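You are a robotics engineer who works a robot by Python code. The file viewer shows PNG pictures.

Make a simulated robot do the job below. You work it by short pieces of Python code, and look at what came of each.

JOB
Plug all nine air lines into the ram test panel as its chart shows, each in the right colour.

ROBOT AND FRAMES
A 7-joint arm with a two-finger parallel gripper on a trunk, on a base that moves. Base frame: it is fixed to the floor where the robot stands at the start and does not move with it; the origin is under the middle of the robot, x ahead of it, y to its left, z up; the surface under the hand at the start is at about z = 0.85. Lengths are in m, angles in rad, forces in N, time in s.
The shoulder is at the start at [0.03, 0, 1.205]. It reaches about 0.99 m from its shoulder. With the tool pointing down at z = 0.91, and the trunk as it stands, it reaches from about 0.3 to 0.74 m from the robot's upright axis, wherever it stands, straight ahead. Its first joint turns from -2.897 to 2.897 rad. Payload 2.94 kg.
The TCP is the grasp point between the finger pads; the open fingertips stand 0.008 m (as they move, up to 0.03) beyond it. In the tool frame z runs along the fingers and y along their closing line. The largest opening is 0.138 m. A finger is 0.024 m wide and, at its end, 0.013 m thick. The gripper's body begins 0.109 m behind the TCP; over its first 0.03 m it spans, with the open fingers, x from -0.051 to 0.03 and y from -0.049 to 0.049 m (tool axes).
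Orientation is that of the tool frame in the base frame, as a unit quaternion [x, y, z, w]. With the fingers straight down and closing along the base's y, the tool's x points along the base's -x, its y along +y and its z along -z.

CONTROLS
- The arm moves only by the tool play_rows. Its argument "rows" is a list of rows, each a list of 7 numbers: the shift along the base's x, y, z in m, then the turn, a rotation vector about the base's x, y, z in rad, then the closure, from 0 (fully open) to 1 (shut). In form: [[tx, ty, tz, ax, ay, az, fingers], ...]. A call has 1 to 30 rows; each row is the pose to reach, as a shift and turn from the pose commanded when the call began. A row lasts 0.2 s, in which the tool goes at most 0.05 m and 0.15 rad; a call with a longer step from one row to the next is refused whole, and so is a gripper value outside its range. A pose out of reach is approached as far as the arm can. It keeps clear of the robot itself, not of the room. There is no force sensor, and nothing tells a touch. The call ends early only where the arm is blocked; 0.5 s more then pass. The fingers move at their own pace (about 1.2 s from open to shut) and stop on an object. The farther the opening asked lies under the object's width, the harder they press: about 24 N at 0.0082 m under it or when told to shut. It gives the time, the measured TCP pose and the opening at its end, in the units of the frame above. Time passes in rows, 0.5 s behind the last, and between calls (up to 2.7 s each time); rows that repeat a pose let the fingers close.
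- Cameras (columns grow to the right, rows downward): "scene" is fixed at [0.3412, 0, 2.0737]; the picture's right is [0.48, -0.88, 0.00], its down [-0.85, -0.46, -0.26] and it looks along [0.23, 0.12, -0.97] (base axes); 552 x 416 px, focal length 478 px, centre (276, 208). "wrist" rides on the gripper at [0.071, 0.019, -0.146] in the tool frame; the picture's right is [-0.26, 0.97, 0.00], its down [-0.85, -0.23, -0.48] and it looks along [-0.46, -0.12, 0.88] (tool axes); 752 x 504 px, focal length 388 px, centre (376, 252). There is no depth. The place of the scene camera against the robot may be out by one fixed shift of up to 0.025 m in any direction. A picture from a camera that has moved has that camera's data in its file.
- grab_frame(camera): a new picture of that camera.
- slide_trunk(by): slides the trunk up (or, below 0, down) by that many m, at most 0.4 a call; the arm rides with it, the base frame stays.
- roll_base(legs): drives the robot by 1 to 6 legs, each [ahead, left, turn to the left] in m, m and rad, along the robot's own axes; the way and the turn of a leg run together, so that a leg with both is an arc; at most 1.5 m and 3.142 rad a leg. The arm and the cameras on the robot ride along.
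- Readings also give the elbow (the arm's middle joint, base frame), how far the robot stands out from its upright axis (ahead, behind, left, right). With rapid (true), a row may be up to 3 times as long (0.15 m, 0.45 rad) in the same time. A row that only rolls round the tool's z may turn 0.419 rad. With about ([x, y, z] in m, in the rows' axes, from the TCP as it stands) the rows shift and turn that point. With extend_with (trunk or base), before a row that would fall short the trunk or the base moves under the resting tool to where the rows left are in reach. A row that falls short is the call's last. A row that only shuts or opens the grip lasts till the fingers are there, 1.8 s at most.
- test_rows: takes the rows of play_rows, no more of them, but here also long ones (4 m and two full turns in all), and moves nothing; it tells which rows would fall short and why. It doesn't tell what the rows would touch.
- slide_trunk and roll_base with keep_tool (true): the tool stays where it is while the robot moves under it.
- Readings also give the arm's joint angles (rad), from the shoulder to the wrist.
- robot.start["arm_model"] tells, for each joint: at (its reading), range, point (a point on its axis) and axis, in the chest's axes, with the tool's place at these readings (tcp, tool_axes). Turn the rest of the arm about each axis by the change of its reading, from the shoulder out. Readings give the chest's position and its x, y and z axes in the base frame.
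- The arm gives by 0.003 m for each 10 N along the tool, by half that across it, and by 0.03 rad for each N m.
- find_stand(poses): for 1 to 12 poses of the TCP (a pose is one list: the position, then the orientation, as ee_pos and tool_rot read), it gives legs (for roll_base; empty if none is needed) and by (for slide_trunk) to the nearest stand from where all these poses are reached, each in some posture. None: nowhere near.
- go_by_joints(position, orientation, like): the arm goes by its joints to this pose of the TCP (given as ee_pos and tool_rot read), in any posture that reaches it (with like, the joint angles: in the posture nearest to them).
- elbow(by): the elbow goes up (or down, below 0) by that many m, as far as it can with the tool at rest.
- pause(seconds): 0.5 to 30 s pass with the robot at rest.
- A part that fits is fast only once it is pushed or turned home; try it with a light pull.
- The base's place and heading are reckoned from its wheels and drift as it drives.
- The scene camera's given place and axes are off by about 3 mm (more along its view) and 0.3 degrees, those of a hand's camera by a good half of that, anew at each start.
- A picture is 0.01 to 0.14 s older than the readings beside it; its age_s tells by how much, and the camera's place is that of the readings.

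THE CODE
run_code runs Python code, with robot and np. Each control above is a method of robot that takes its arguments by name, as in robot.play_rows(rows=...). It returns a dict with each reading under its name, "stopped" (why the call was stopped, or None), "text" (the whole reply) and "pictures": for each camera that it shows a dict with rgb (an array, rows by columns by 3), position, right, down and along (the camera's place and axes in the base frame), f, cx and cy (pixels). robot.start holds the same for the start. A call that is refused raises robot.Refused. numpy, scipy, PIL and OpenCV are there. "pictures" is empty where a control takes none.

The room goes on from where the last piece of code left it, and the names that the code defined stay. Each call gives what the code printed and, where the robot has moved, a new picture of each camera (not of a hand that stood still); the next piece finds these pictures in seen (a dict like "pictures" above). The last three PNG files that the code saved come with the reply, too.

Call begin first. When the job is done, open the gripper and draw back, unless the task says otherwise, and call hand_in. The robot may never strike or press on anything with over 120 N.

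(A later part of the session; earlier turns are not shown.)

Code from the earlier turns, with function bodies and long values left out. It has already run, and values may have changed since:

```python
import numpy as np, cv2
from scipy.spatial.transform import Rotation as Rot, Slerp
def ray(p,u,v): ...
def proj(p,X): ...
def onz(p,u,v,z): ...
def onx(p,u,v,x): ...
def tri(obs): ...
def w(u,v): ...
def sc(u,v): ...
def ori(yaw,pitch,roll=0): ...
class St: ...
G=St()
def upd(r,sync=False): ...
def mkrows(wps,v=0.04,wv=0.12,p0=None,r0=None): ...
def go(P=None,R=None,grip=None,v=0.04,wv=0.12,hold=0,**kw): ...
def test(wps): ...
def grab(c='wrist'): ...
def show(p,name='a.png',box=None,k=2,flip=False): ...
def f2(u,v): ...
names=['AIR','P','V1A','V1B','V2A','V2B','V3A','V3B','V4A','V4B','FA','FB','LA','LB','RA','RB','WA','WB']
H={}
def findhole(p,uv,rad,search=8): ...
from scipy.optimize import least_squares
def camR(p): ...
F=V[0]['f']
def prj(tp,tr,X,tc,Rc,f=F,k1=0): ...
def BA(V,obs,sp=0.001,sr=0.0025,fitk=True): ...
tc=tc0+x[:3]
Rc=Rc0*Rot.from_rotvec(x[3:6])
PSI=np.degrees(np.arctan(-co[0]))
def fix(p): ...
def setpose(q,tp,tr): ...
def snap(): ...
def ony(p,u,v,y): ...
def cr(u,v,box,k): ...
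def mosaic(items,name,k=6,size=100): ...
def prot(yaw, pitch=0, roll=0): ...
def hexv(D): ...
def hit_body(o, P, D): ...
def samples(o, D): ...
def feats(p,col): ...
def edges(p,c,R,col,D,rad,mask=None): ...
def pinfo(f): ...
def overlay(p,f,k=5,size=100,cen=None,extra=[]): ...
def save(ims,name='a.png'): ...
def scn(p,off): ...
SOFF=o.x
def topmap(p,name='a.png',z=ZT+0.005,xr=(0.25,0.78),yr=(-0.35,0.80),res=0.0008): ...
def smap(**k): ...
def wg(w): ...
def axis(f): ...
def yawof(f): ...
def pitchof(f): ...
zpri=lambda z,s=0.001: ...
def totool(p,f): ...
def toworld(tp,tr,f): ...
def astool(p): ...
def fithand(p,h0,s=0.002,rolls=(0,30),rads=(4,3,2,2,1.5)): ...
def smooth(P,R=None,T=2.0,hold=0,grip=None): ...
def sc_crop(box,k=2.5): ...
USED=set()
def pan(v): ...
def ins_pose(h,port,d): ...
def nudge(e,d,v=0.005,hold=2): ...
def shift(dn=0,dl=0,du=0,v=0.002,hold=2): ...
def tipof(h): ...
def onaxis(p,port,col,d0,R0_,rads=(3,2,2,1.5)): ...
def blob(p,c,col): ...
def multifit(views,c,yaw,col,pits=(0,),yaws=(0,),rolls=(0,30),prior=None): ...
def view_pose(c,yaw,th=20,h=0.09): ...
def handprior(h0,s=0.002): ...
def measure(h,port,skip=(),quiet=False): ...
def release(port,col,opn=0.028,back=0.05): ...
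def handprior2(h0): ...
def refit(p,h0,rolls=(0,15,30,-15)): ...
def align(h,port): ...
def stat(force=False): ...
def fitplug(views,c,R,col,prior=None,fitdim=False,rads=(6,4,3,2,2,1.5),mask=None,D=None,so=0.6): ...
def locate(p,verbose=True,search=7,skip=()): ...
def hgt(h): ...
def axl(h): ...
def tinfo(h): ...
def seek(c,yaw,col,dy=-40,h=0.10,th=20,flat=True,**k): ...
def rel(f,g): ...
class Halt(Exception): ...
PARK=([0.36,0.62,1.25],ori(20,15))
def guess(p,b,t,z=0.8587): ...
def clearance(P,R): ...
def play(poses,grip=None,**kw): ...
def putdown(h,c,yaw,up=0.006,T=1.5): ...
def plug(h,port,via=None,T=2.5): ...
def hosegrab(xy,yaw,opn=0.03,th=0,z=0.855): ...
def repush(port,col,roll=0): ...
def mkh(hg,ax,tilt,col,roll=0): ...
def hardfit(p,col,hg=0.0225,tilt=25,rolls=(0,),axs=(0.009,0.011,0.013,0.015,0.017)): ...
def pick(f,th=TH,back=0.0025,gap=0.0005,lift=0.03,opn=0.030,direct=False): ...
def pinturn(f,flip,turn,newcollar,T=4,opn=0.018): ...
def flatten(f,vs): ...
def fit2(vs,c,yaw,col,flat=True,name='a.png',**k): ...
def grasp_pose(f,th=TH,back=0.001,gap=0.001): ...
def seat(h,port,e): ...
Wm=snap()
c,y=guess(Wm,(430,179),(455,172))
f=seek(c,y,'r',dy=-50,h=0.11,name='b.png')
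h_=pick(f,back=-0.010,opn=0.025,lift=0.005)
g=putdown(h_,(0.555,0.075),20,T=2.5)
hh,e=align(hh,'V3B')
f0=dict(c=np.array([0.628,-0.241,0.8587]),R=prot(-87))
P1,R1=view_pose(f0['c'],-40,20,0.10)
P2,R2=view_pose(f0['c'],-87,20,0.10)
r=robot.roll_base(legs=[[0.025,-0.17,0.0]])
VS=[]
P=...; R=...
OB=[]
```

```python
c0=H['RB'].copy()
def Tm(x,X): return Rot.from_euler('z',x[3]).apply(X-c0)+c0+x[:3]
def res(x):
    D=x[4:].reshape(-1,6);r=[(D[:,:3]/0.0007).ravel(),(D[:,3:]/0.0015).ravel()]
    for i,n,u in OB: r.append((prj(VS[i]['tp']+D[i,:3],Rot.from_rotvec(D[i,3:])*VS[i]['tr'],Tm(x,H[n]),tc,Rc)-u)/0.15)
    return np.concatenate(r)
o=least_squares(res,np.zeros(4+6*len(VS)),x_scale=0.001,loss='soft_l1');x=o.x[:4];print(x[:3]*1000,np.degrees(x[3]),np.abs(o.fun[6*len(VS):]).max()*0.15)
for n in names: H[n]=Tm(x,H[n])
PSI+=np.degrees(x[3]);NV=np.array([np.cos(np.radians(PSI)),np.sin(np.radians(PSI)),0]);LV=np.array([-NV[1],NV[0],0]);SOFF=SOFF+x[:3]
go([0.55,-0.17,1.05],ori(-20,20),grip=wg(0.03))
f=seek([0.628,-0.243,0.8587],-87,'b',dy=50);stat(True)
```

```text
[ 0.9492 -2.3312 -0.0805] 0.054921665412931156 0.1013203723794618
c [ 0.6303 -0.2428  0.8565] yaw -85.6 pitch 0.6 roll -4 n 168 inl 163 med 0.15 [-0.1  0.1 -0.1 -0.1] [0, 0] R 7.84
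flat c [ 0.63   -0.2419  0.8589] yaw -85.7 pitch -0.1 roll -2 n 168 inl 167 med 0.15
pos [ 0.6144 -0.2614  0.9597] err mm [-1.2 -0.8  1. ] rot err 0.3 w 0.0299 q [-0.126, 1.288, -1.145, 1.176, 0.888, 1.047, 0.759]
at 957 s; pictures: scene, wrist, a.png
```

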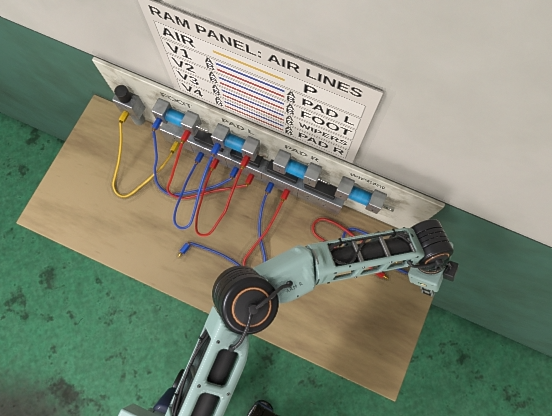

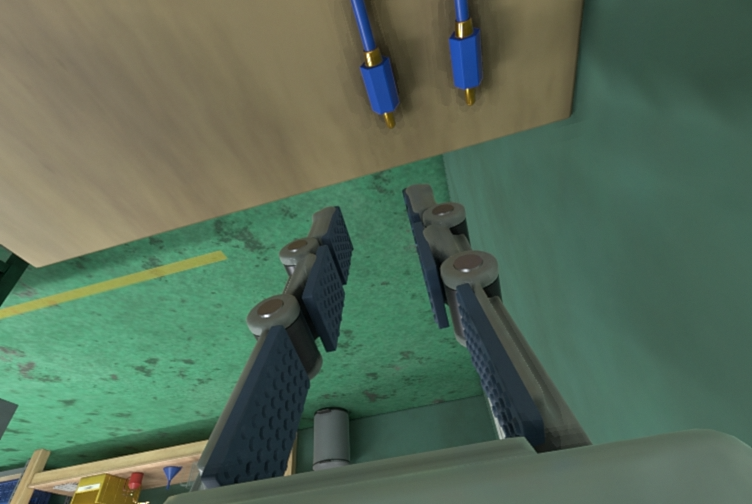

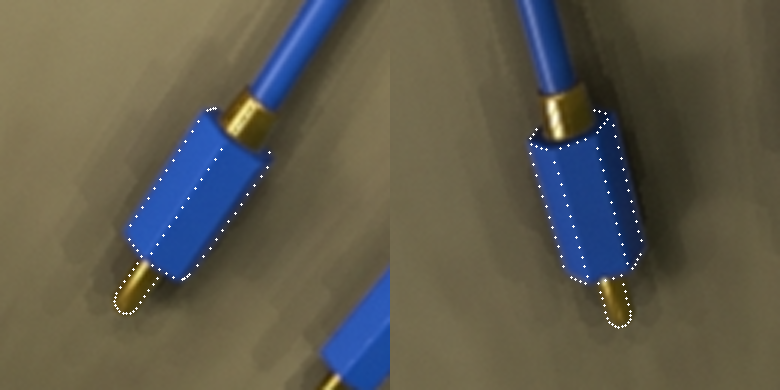

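```python
hh=pick(f,opn=0.028,lift=0.04)
bx=(260,190,460,340);ims=[]
smooth([0.57,-0.19,1.05],ori(-50,25),T=3)
smooth([0.54,-0.12,1.20],ori(0,25),T=3,hold=2);ims.append(sc_crop(bx,2.4))
smooth([0.53,-0.10,1.29],T=2.0,hold=2);ims.append(sc_crop(bx,2.4))
smooth([0.51,-0.10,1.36],ori(4,25),T=2.0,hold=8);ims.append(sc_crop(bx,2.4))
save(ims,'b.png');stat(True);print(G.last['elbow'])
```

```text
near c [ 0.6295 -0.2409  0.859 ] yaw -85.6 pitch -0.5 roll 1 n 66 inl 57 med 0.24
open c [-2.3  0.7 26. ] h 22.7 ax 12.9 tilt 24.6 side -0.3 inl 49/52 nh 0 dz 0.3
shut c [-2.5  0.1 25.4] h 21.9 ax 13.2 tilt 25.5 side -0.5 inl 41/45 w 0.016
lift c [-2.6  0.2 25.3] h 21.7 ax 13.3 tilt 25.6 side -0.7 inl 39/42 w 0.016
pos [ 0.5108 -0.1008  1.3608] err mm [ 0.8 -0.8  0.8] rot err 0.2 w 0.016 q [-0.579, 0.127, -1.112, 1.482, 0.333, 1.225, -0.553]
[0.0762, 0.0408, 1.5624]
at 978 s; pictures: scene, wrist, a.png, b.png
```

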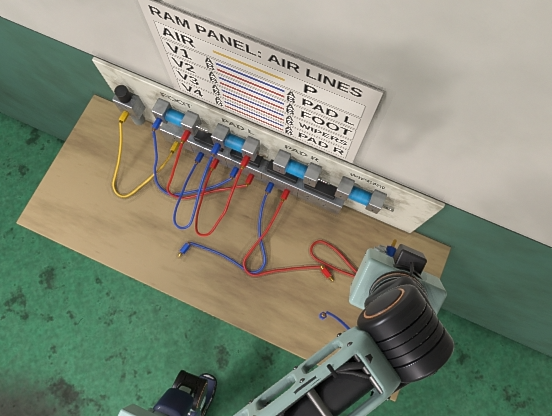

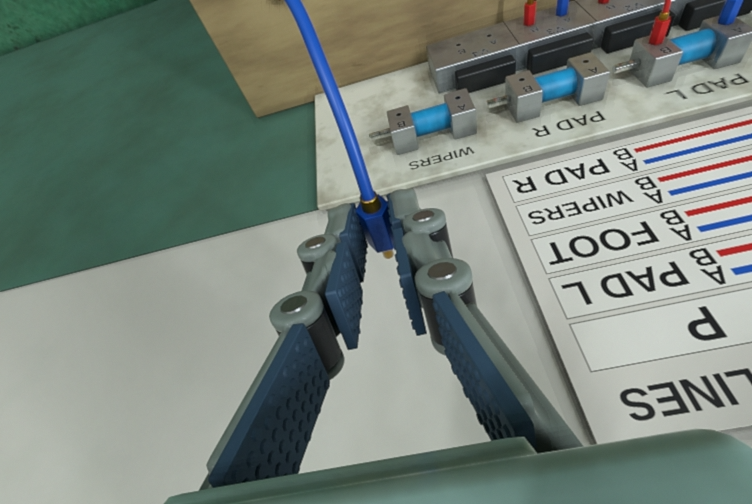

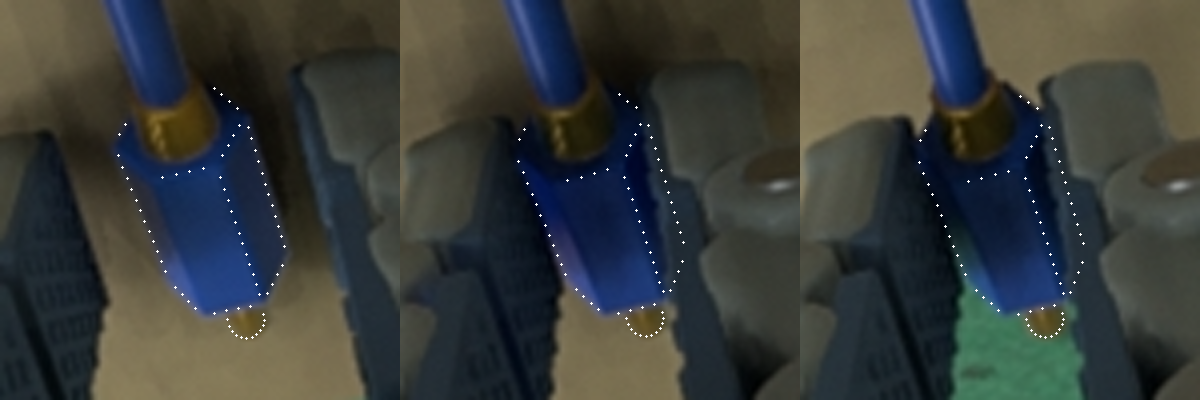

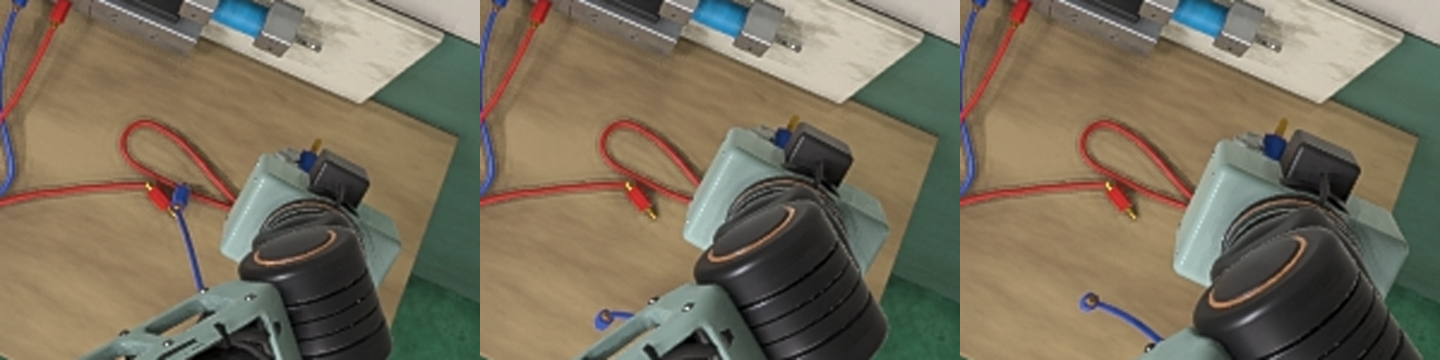

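```python
smooth([0.47,0.15,1.36],T=4.5,hold=12)
smooth([0.475,0.15,1.285],T=1.5)
smooth([0.46,0.04,1.16],T=2.8)
P,R=ins_pose(hh,'V4A',-0.03)
smooth(P+[-0.06,-0.02,0.09],R,T=2.5,hold=1);smooth(P+[0,0,0.01],R,T=2,hold=1)
hh,e=align(hh,'V4A');seat(hh,'V4A',e);release('V4A','b')
PARK=([0.36,0.45,1.25],ori(20,15))
go([0.50,0.10,1.14],ori(4,15));go([0.45,0.3,1.22]);go(*PARK);_=smap(name='c.png',yr=(-0.3,0.55),res=0.0009)
```

```text
V4A: tip [-17.1  -1.8  -0.6] yaw -0.1 pitch 0.0 nh 0 lag [-0.6  1.8  1.1]
refit c [-2.5  0.3 25.5] h 21.8 ax 13.3 tilt 25.8 side -0.4 inl 40/45 w 0.016
locate refused [ 0.0038  0.001   0.0047 -0.0007 -0.0013  0.0008]
V4A: tip [-5.1  1.3  1.4] yaw 0.1 pitch -0.3 nh 0 lag [-0.8  0.9 -0.2]
V4A: tip [-3.3  0.2 -1.8] yaw 0.2 pitch -0.3 nh 0 lag [ 0.9 -0.1 -0.4]
locate refused [ 0.003   0.0009  0.0037 -0.0005 -0.001   0.0007]
V4A: tip [-4.2  1.2  2.3] yaw 0.2 pitch -0.3 nh 0 lag [-0.3 -0.7 -1.9]
V4A: tip [ 5.7 -0.3  0.8] yaw 0.3 pitch -0.1 nh 1 lag [ 1.6 -1.6 -1.4]
V4A: tip [ 8.9 -1.  -1.3] yaw 0.3 pitch -0.9 nh 1 lag [ 5.7 -0.4 -1.3]
V4A: tip [10.4 -1.8 -2.3] yaw 0.2 pitch -0.9 nh 1 lag [ 7.5 -1.3 -1.9]
V4A: tip [12.9  0.8 -0.6] yaw 0.3 pitch -1.2 nh 0 lag [ 9.3 -1.2 -2. ]
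V4A: tip [13.9  0.5 -1.3] yaw 0.3 pitch -1.6 nh 0 lag [11.  -1.3 -1.9]
V4A: tip [14.3 -0.1 -1.1] yaw 0.3 pitch -1.7 nh 0 lag [11.7 -2.2 -0.6]
V4A: tip [14.  -0.3 -0.7] yaw 0.3 pitch -0.3 nh 0 lag [-2.2 -0.9 -0.6]
V4A body centre from face -13.6 (flush = -13) inl 60 nh 3
at 1020 s; pictures: scene, wrist, a.png, c.png
```

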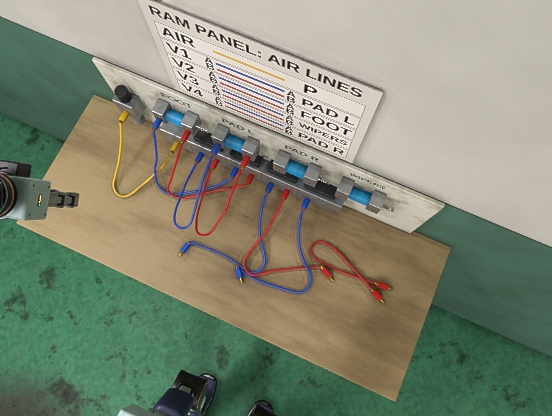

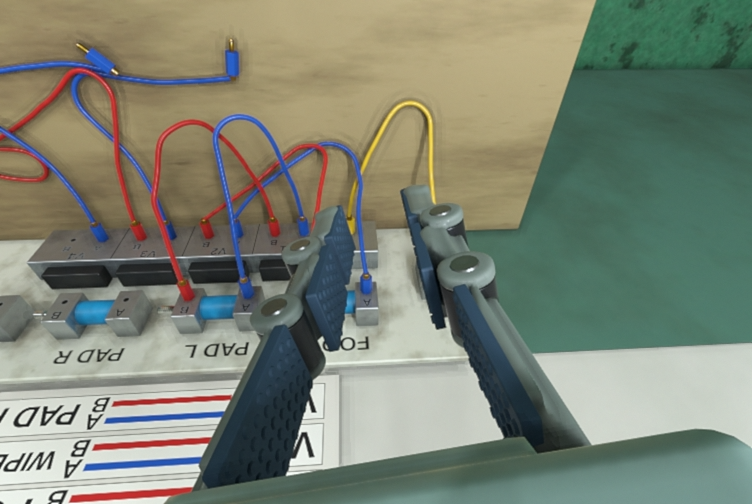

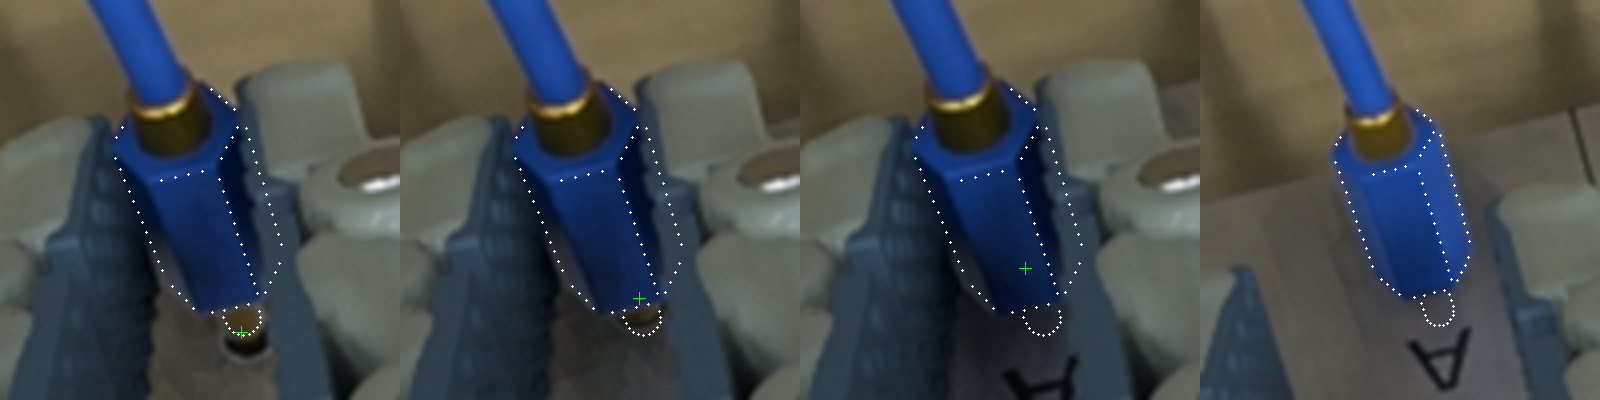

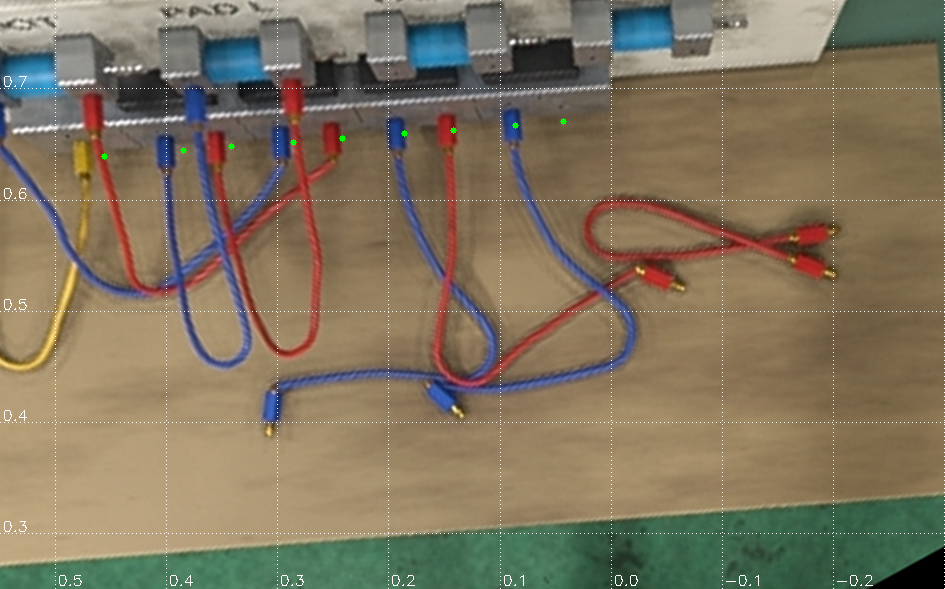

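```python
go([0.42,0.20,1.15],ori(0,10))
vs=[]
for yw in(-50,10):
    P,R=view_pose([0.423,0.150,0.8587],yw,15,0.12);go(P,R,hold=3);vs.append(locate(snap(),verbose=False))
f=fit2(vs,[0.423,0.150,0.8587],-135,'b',pits=(0,-15,15))
```

```text
c [0.4229 0.1525 0.8613] yaw -130.5 pitch -1.7 roll -12 n 150 inl 148 med 0.19 [ 0.1  0.2  0.1 -0.2] [1, 0] R 7.7
at 1026 s; pictures: scene, wrist, a.png
```

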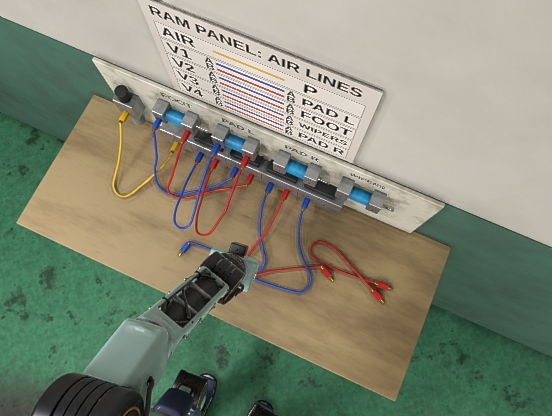

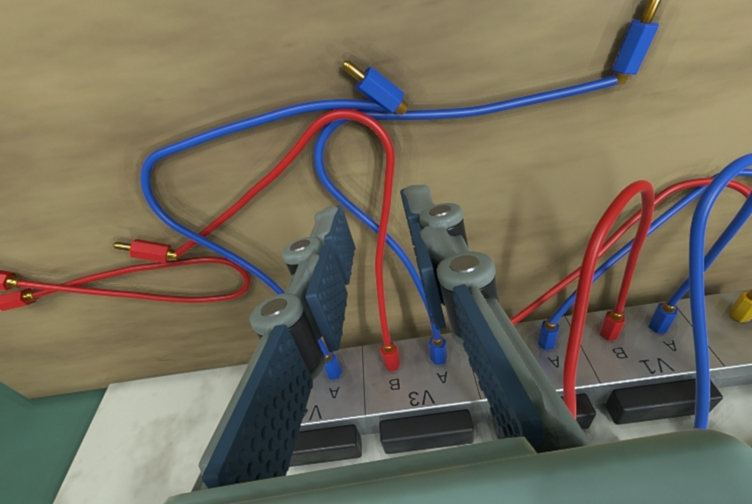

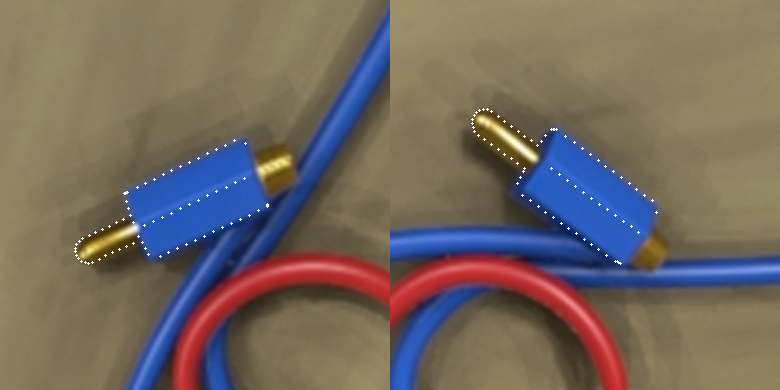

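```python
c,y=pinturn(f,True,-130,(0.385,0.15),T=5,opn=0.017)
go([0.40,0.17,1.05],ori(0,5));f=seek(c,y,'b',dy=-60,h=0.11)
```

```text
w 0.0061
c [0.3895 0.1698 0.8601] yaw 117.2 pitch -0.7 roll -1 n 155 inl 155 med 0.09 [ 0.2  0.3  0.1 -0.3] [1, 0] R 7.72
flat c [0.3895 0.1704 0.8588] yaw 117.4 pitch -0.1 roll -2 n 155 inl 155 med 0.13
at 1048 s; pictures: scene, wrist, b.png, a.png
```

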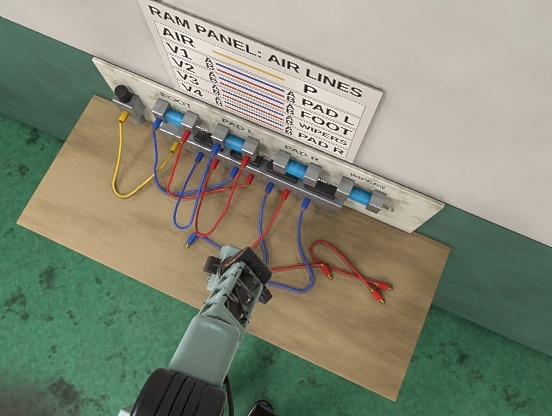

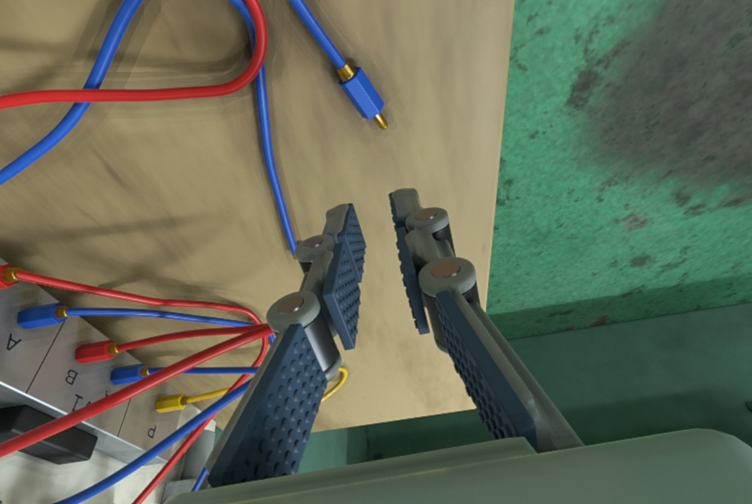

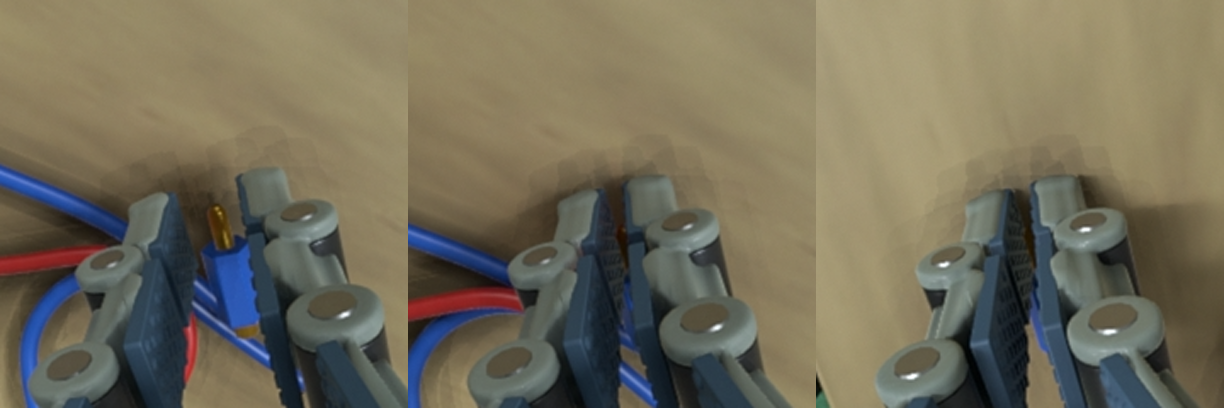

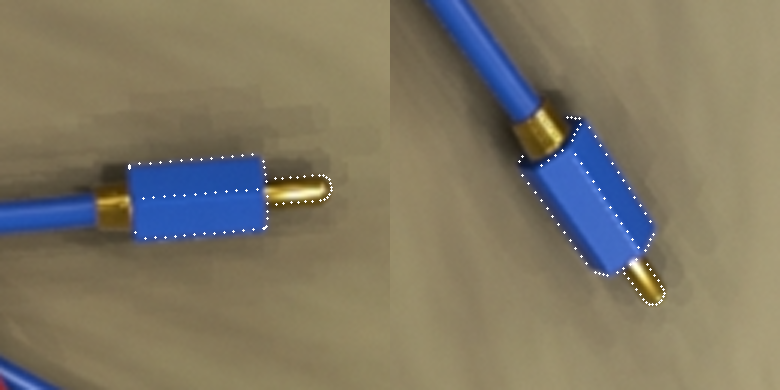

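```python
_findhole=findhole
def darkblob(p,uv,rad,search=7):
    g=p['rgb'].astype(float).mean(2);u,v=int(round(uv[0])),int(round(uv[1]));m=int(search+rad*2+3)
    c=g[v-m:v+m+1,u-m:u+m+1];yy,xx=np.mgrid[-m:m+1,-m:m+1];best=None
    for y in range(-search,search+1):
        for x in range(-search,search+1):
            rr=np.hypot(xx-x,(yy-y)/0.8);s_=np.percentile(c[(rr>rad*1.15)&(rr<rad*1.5)],30)-np.percentile(c[rr<rad*0.8],80)
            if best is None or s_>best[0]: best=(s_,x,y)
    s_,x,y=best
    if s_<20: return None
    for it in range(3):
        rr=np.hypot(xx-x,(yy-y)/0.8);bg=np.median(c[(rr>rad*1.15)&(rr<rad*1.5)]);dk=np.median(c[rr<rad*0.6])
        wt=np.clip((0.35*dk+0.65*bg-c)/(0.5*(bg-dk)),0,1)*(rr<rad*1.25);x,y=(wt*xx).sum()/wt.sum(),(wt*yy).sum()/wt.sum()
    return np.array([u+x,v+y])
def align(h,port):
    P,R=ins_pose(h,port,-0.013);P=P+0.002*LV;ps=mkrows([(P,R)],0.012,0.08);play(ps+[ps[-1]]*3)
    for it in range(3):
        p0,wv0,e=measure(h,port)
        if it==0:
            g=refit(p0,h);print('refit',tinfo(g),'w',G.last['gripper_width'])
            if g['inl']>=28 and np.linalg.norm(tipof(g)-tipof(h))<0.005: h=g
            else: raise Halt('refit refused')
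        if p0['nh']<3:
            if p0['nh']==0: p0=setpose(p0,0.5*(p0['tp']+G.cp+[0.0004,-0.0006,0.0004]),p0['tr'])
            z=(H[port]-p0['position'])@p0['along'];uv=darkblob(p0,proj(p0,H[port]),0.003*F/z)
            if uv is None: save([overlay(p0,toworld(p0['tp'],p0['tr'],h),k=4,extra=[H[port]])]);raise Halt('target hole not seen')
            o_,d_=ray(p0,*uv);v_=H[port]-o_;sh=v_-d_*(v_@d_);print('hole shift mm',(sh*1000).round(1));p0=setpose(p0,p0['tp']+sh,p0['tr'])
        wv0=toworld(p0['tp'],p0['tr'],h);e=pan(tipof(wv0)-H[port]);print('  ->',(e*1000).round(1))
        if abs(e[1]-0.002)<0.0012 and abs(e[2])<0.0012: break
        nudge(e-[0,0.002,0],-0.013)
    G.ims=[overlay(p0,wv0,k=4,extra=[H[port]])]
    nudge(e,-0.004,v=0.003);p1,wv1,e1=measure(h,port)
    G.ims.append(overlay(p1,wv1,k=4,extra=[H[port]]))
    return h,(e1 if p1['nh']>=3 else np.array([-0.004,0,0]))
def seat(h,port,e):
    nudge(e,0.007,v=0.002,hold=3);p,wv,e2=measure(h,port)
    if e2[0]<0.0025 or np.abs(e2[1:]).max()>0.0045:
        save(G.ims+[overlay(p,wv,k=4,extra=[H[port]])]);raise Halt('not entered')
    k_=0.7 if p['nh']>=2 else 0.3
    shift(dn=0.010,dl=k_*e2[1],du=k_*e2[2],v=0.002,hold=2);p,wv,e3=measure(h,port)
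    if e3[0]<0.006: save(G.ims+[overlay(p,wv,k=4,extra=[H[port]])]);raise Halt('stuck')
    shift(dn=0.004,v=0.002,hold=2);p,wv,e4=measure(h,port)
    shift(dn=0.002,v=0.002,hold=2);p,wv,e4=measure(h,port)
    G.ims.append(overlay(p,wv,k=4,extra=[H[port]]))
    shift(dn=-0.0093-0.002,v=0.004,hold=2);p,wv,e5=measure(h,port)
    shift(dn=0.002,hold=1);G.wv=wv
    save(G.ims);return True
hh=pick(f,opn=0.028,lift=0.04)
smooth([0.40,0.16,1.00],ori(60,25),T=2.5)
hh=plug(hh,'RA',via=[0.50,0.15,1.07],T=3)
go([0.50,0.16,1.18],ori(4,15));go(*PARK);_=smap(name='c.png',yr=(-0.3,0.45),res=0.0008)
```

```text
near c [0.3906 0.1714 0.8589] yaw 117.4 pitch -0.4 roll -0 n 72 inl 71 med 0.18
open c [-0.7  1.1 25.3] h 22.6 ax 11.3 tilt 24.9 side -0.3 inl 69/72 nh 0 dz 1.2
shut c [-1.1  0.2 24.5] h 21.7 ax 11.5 tilt 25.2 side -0.3 inl 40/42 w 0.0161
lift c [-1.1  0.2 24.5] h 21.7 ax 11.5 tilt 25.2 side -0.3 inl 39/42 w 0.0161
RA: tip [-14.    1.4  -0.1] yaw 0.1 pitch -0.2 nh 4 lag [ 1.1 -0.   0. ]
refit c [-0.9  0.4 24.9] h 22.2 ax 11.2 tilt 24.5 side -0.1 inl 45/48 w 0.0161
  -> [-14.1   1.6  -0.1]
RA: tip [-4.1 -0.5  0.8] yaw 0.4 pitch 0.5 nh 3 lag [ 0.8 -0.3 -2.3]
RA: tip [6.3 0.2 0.3] yaw 0.2 pitch 0.4 nh 3 lag [ 1.7  0.5 -1.3]
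RA: tip [12.3  0.5 -0.2] yaw 0.3 pitch 0.0 nh 3 lag [ 4.3  1.9 -0.2]
RA: tip [12.7  0.5 -0.4] yaw 0.4 pitch -0.4 nh 3 lag [ 7.6  1.2 -1.2]
RA: tip [13.1  0.4 -0.6] yaw 0.3 pitch -0.8 nh 3 lag [ 9.4  1.  -1.3]
RA: tip [13.2  0.3 -0.2] yaw 0.2 pitch 0.4 nh 2 lag [-1.3  1.  -0.9]
RA body centre from face -14.0 (flush = -13) inl 48 nh 4
at 1079 s; pictures: scene, wrist, a.png, c.png
```

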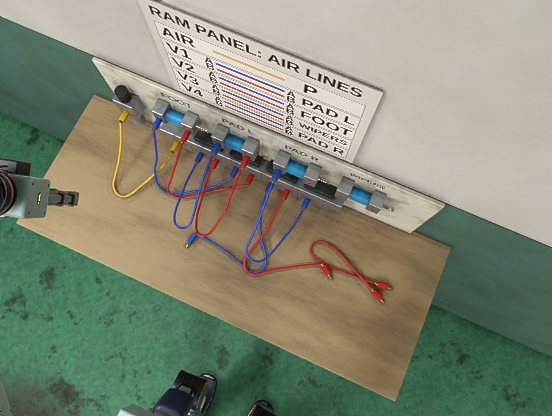

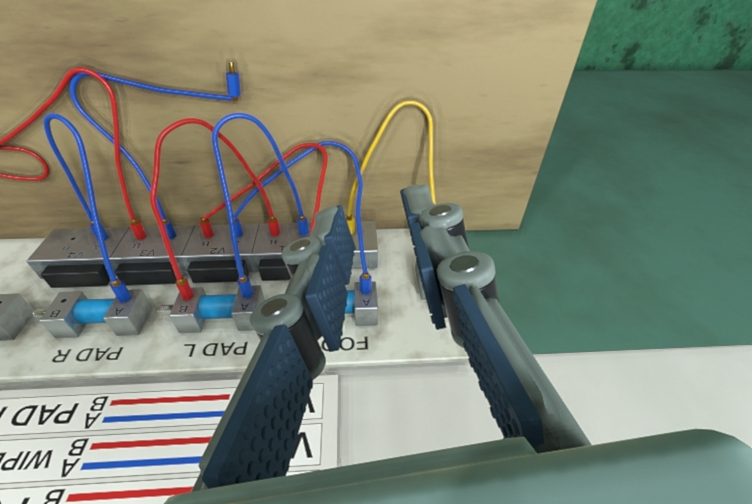

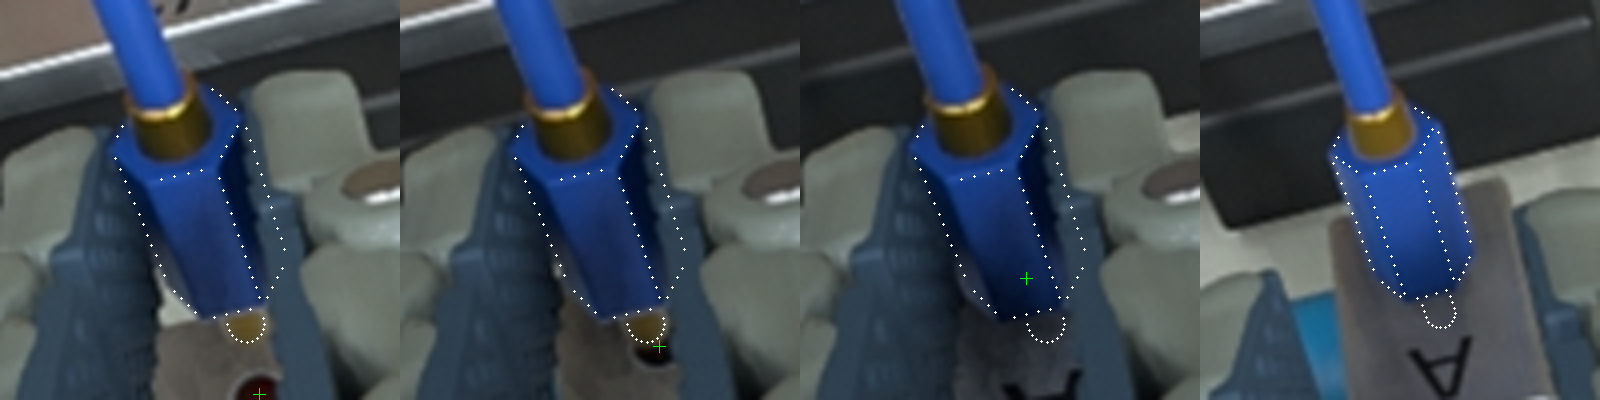

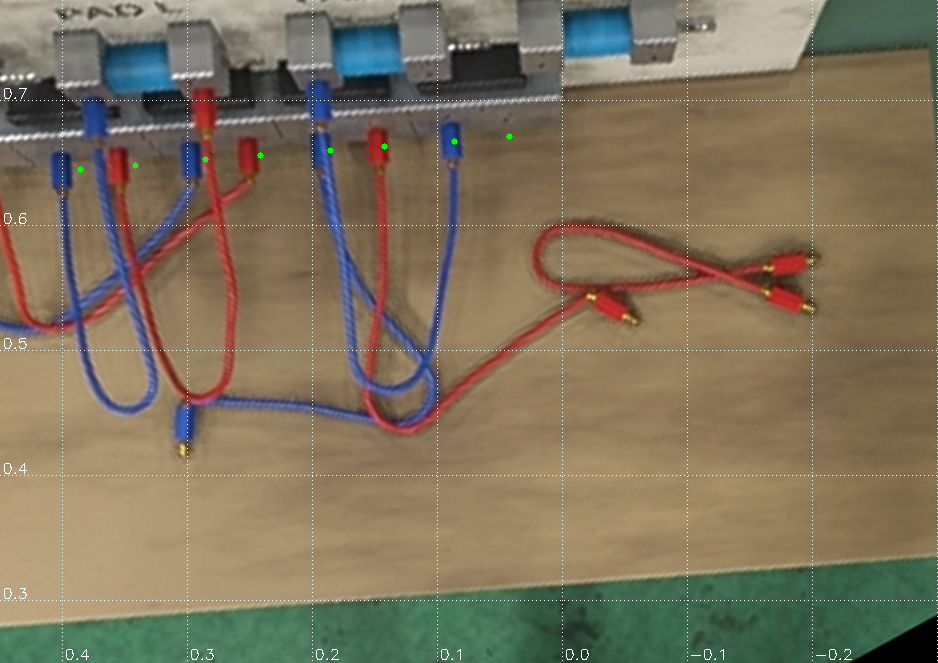

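```python
go([0.45,0.10,1.22],ori(0,15));go([0.52,-0.14,1.10],ori(-50,15),grip=wg(0.024))
f=seek([0.541,-0.181,0.8587],-112,'r',dy=55,name='b.png')
g=multifit(G.vs,np.array([0.569,-0.186,0.8587]),-83,'r',rolls=(0,));print(pinfo(g));print(rel(f,g))
```

```text
c [ 0.5416 -0.178   0.8584] yaw -110.1 pitch -4.9 roll -6 n 154 inl 153 med 0.11 [-0.2  0.8 -0.6 -0.7] [0, 0] R 7.94
flat c [ 0.5414 -0.1786  0.859 ] yaw -111.1 pitch -0.6 roll -4 n 147 inl 126 med 0.28
c [ 0.5697 -0.1791  0.8591] yaw -81.1 pitch -0.1 roll -3 n 165 inl 157 med 0.17
[array([-28.,  16.,   0.]), array([-21.,  20.,   0.]), array([ 1., 33.,  0.]), array([14., 40.,  0.])]
at 1090 s; pictures: scene, wrist, b.png
```

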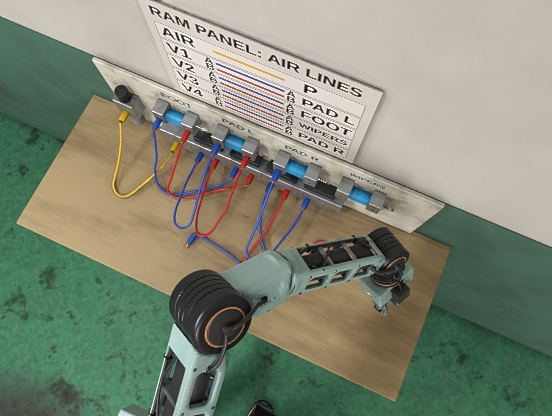

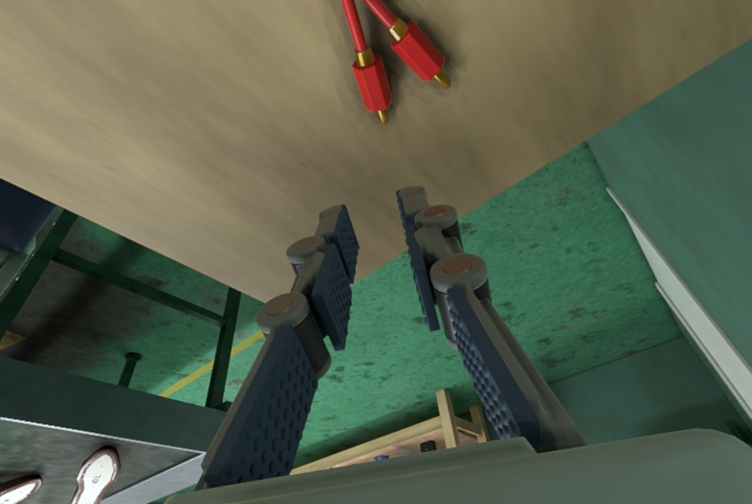

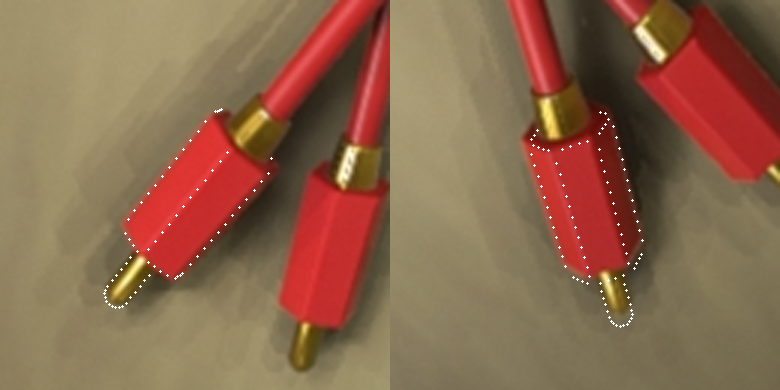

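```python
h_=pick(f,back=-0.012,opn=0.022,lift=0.03)
smooth([0.61,-0.14,0.93],ori(-70,25),T=2.5)
g=putdown(h_,(0.625,-0.12),-55,T=2,up=0.01)
hh=pick(g,direct=True,opn=0.028,lift=0.04)
smooth([0.60,-0.08,1.02],ori(-20,25),T=2.5)
P,R=ins_pose(hh,'V4B',-0.03)
smooth(P+[-0.01,-0.03,0.07],R,T=2.5,hold=1);smooth(P+[0,0,0.01],R,T=1.5,hold=1)
hh,e=align(hh,'V4B');save(G.ims)
```

```text
near c [ 0.5413 -0.1762  0.859 ] yaw -109.0 pitch -1.5 roll 1 n 52 inl 39 med 0.13
open c [11.1 -0.1 19.9] h 22.7 ax -1.6 tilt 25.1 side -0.9 inl 27/38 nh 0 dz 1.7
shut c [11.5 -0.5 20.7] h 23.6 ax -1.5 tilt 25.4 side 0.7 inl 24/26 w 0.0157
lift c [11.4 -0.4 20.6] h 23.5 ax -1.5 tilt 25.5 side 0.4 inl 26/28 w 0.0157
down c [ 0.6291 -0.1199  0.8588] yaw -73.9 pitch -0.4 roll 1 n 69 inl 69 med 0.20
open c [-1.9  0.7 26. ] h 22.8 ax 12.7 tilt 25.0 side -0.2 inl 41/62 nh 0 dz 1.1
shut c [-2.2 -0.6 25.3] h 22.0 ax 12.7 tilt 24.9 side 0.2 inl 29/42 w 0.016
lift c [-2.3 -0.1 25.2] h 21.8 ax 12.8 tilt 25.3 side -1.0 inl 38/47 w 0.016
V4B: tip [-13.8   1.9   0.1] yaw 0.0 pitch -0.1 nh 0 lag [-0.5 -0.3  0.4]
refit c [-2.3  0.1 25.2] h 21.8 ax 13.0 tilt 25.6 side -0.9 inl 39/48 w 0.016
hole shift mm [-0.2 -0.4 -0.2]
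  -> [-13.4   1.4  -0.2]
V4B: tip [-3.3  0.8  0.6] yaw 0.0 pitch -0.4 nh 0 lag [0.1 0.7 0.1]
at 1117 s; pictures: scene, wrist, a.png
```

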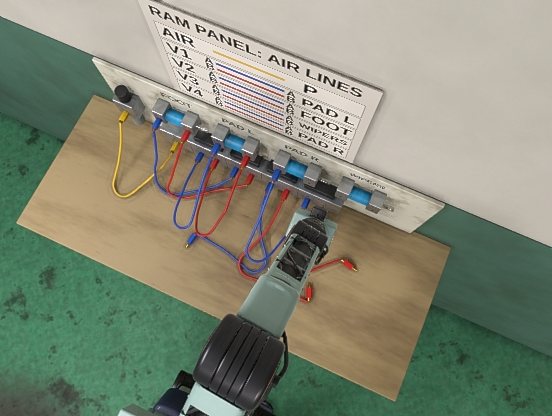

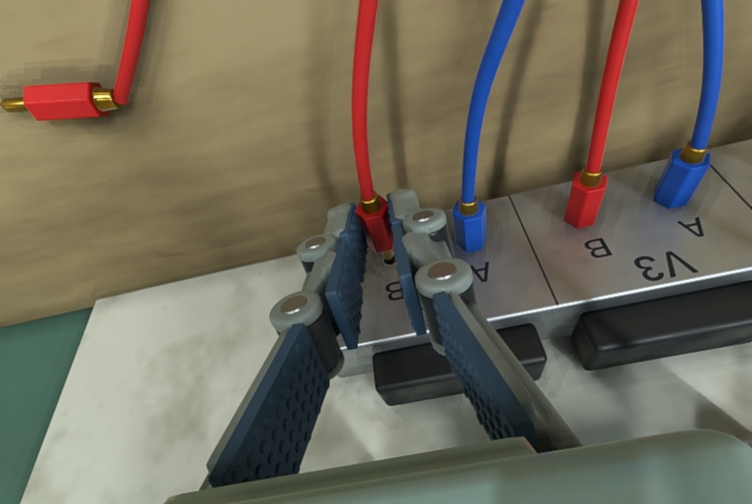

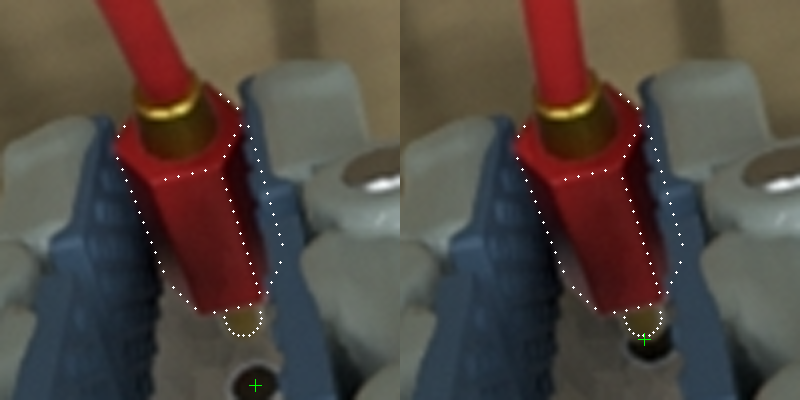

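```python
seat(hh,'V4B',e);release('V4B','r')
go([0.54,0.02,1.10],ori(4,10));go([0.50,0.0,1.10],ori(4,-10),grip=0,hold=4);Wm=locate(snap(),verbose=False);show(Wm,'b.png',flip=True,k=1.7)
go([0.45,0.1,1.2],ori(4,10));go(*PARK,grip=wg(0.03));_=smap(name='c.png',yr=(-0.3,0.45),res=0.0008)
```

```text
V4B: tip [ 6.   1.6 -0. ] yaw -0.0 pitch -0.6 nh 0 lag [ 1.1  0.4 -1.1]
V4B: tip [12.4  0.2 -0.4] yaw -0.1 pitch -1.1 nh 0 lag [3.9 1.8 0.2]
V4B: tip [13.2  0.9 -0.1] yaw -0.1 pitch -1.3 nh 0 lag [ 6.1  0.6 -1. ]
V4B: tip [13.7  1.6 -0.1] yaw -0.1 pitch -1.6 nh 0 lag [ 7.9  0.8 -1. ]
V4B: tip [14.2  0.8 -0.7] yaw -0.1 pitch -0.4 nh 0 lag [-2.8  0.8 -0.5]
V4B body centre from face -13.4 (flush = -13) inl 59 nh 2
at 1134 s; pictures: scene, wrist, a.png, b.png, c.png
```

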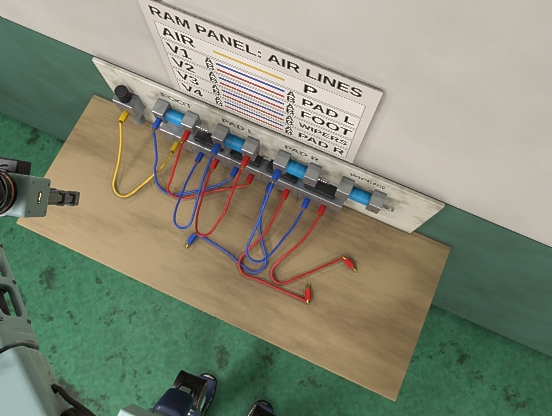

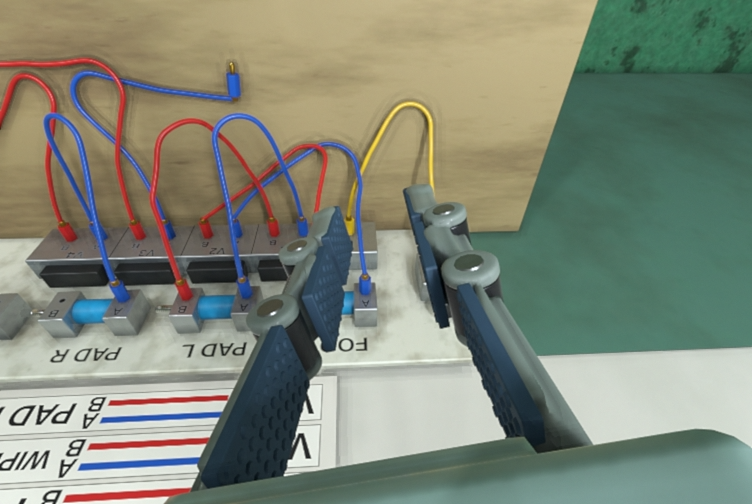

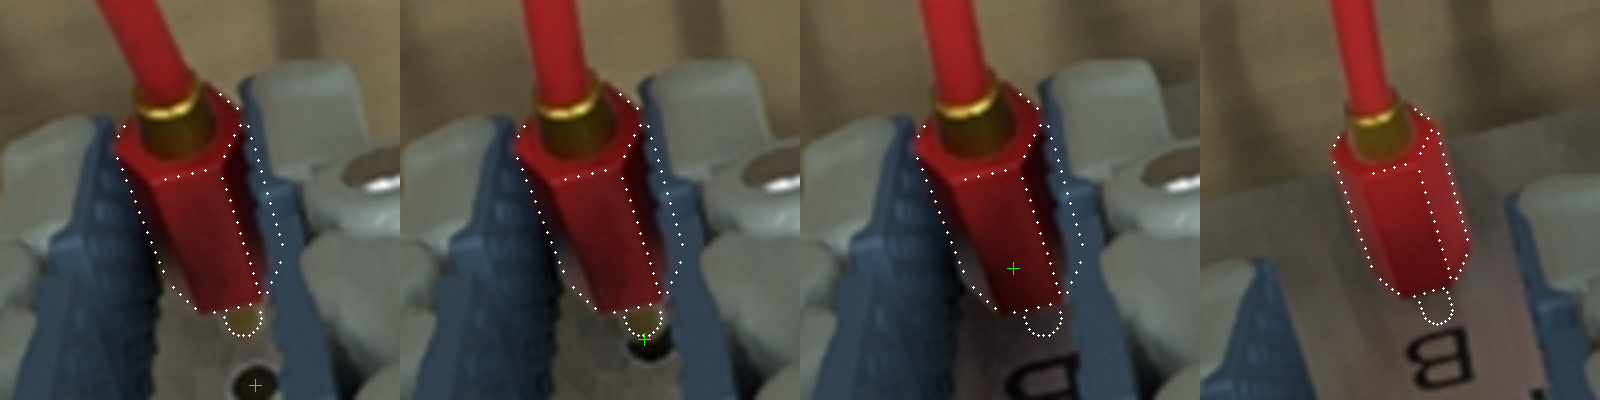

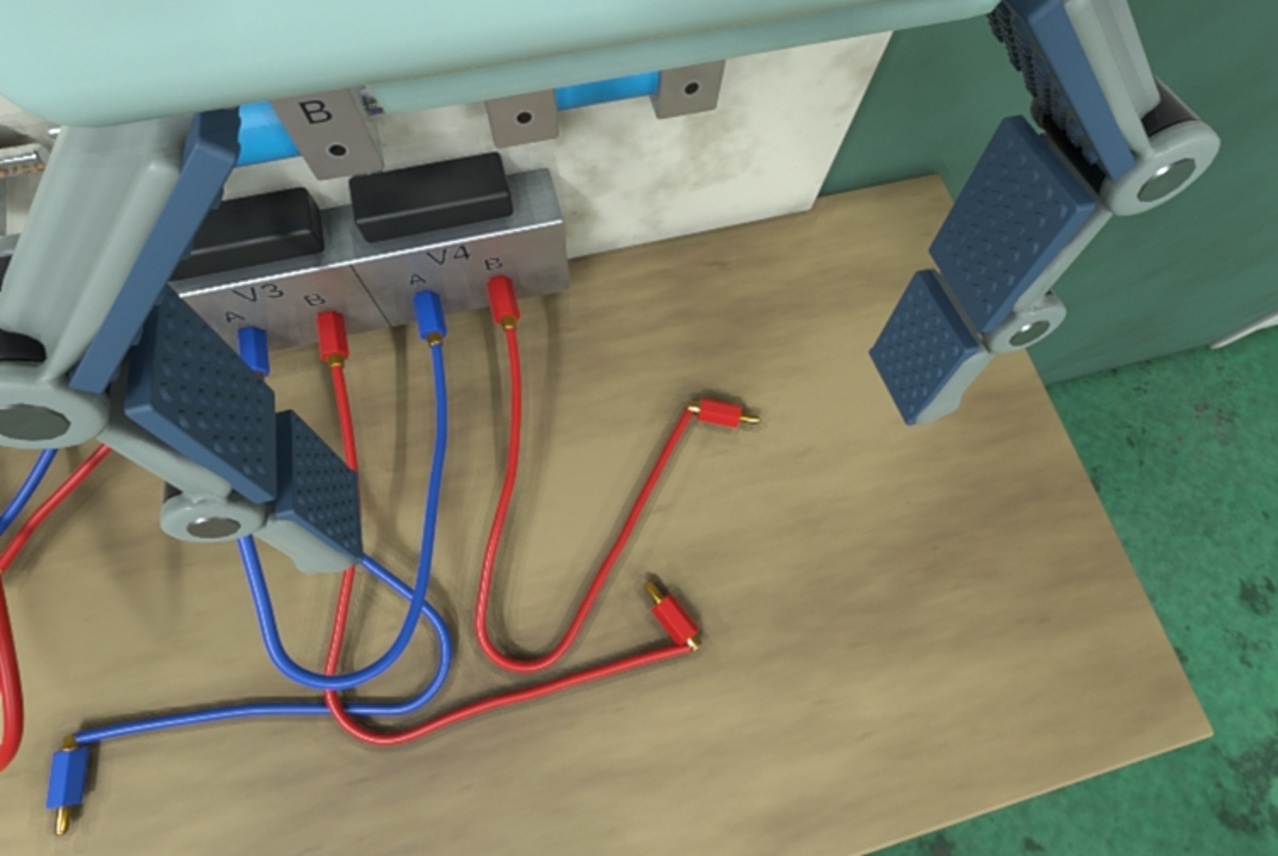

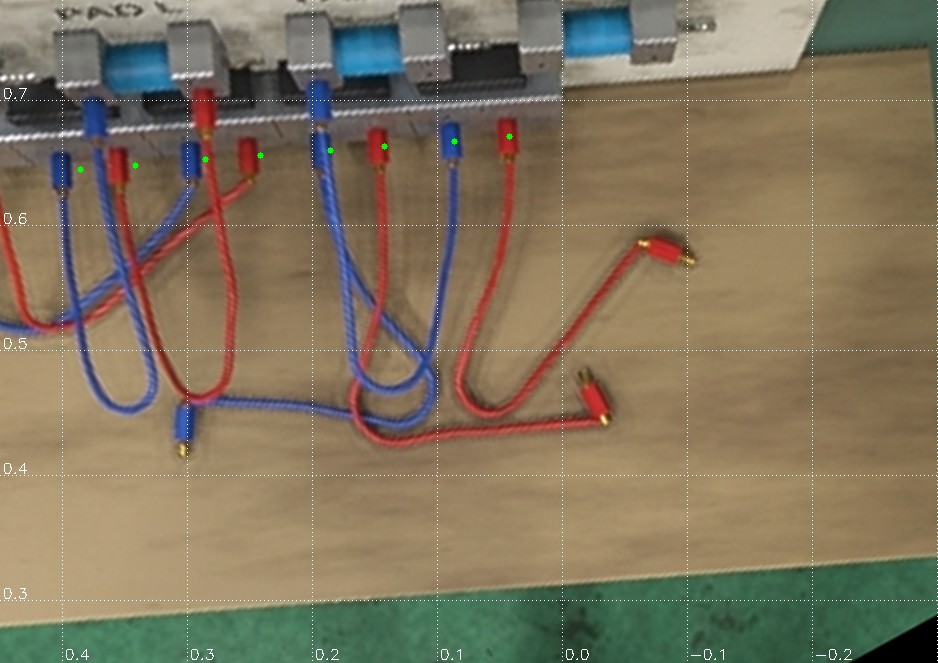

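```python
go([0.45,0.10,1.22],ori(0,15));go([0.54,-0.08,1.10],ori(-50,15))
f=seek([0.58,-0.082,0.8587],-110,'r',dy=55,name='b.png')
print(clearance(*grasp_pose(f)))
```

```text
c [ 0.5798 -0.0814  0.858 ] yaw -112.3 pitch 1.8 roll -4 n 170 inl 157 med 0.13 [-0.  0. -0. -0.] [0, 0] R 7.88
flat c [ 0.5799 -0.0808  0.8589] yaw -111.9 pitch 0.1 roll -3 n 166 inl 163 med 0.26
(np.float64(-0.011848808042656638), np.float64(0.1138200161371633))
at 1142 s; pictures: scene, wrist, b.png
```

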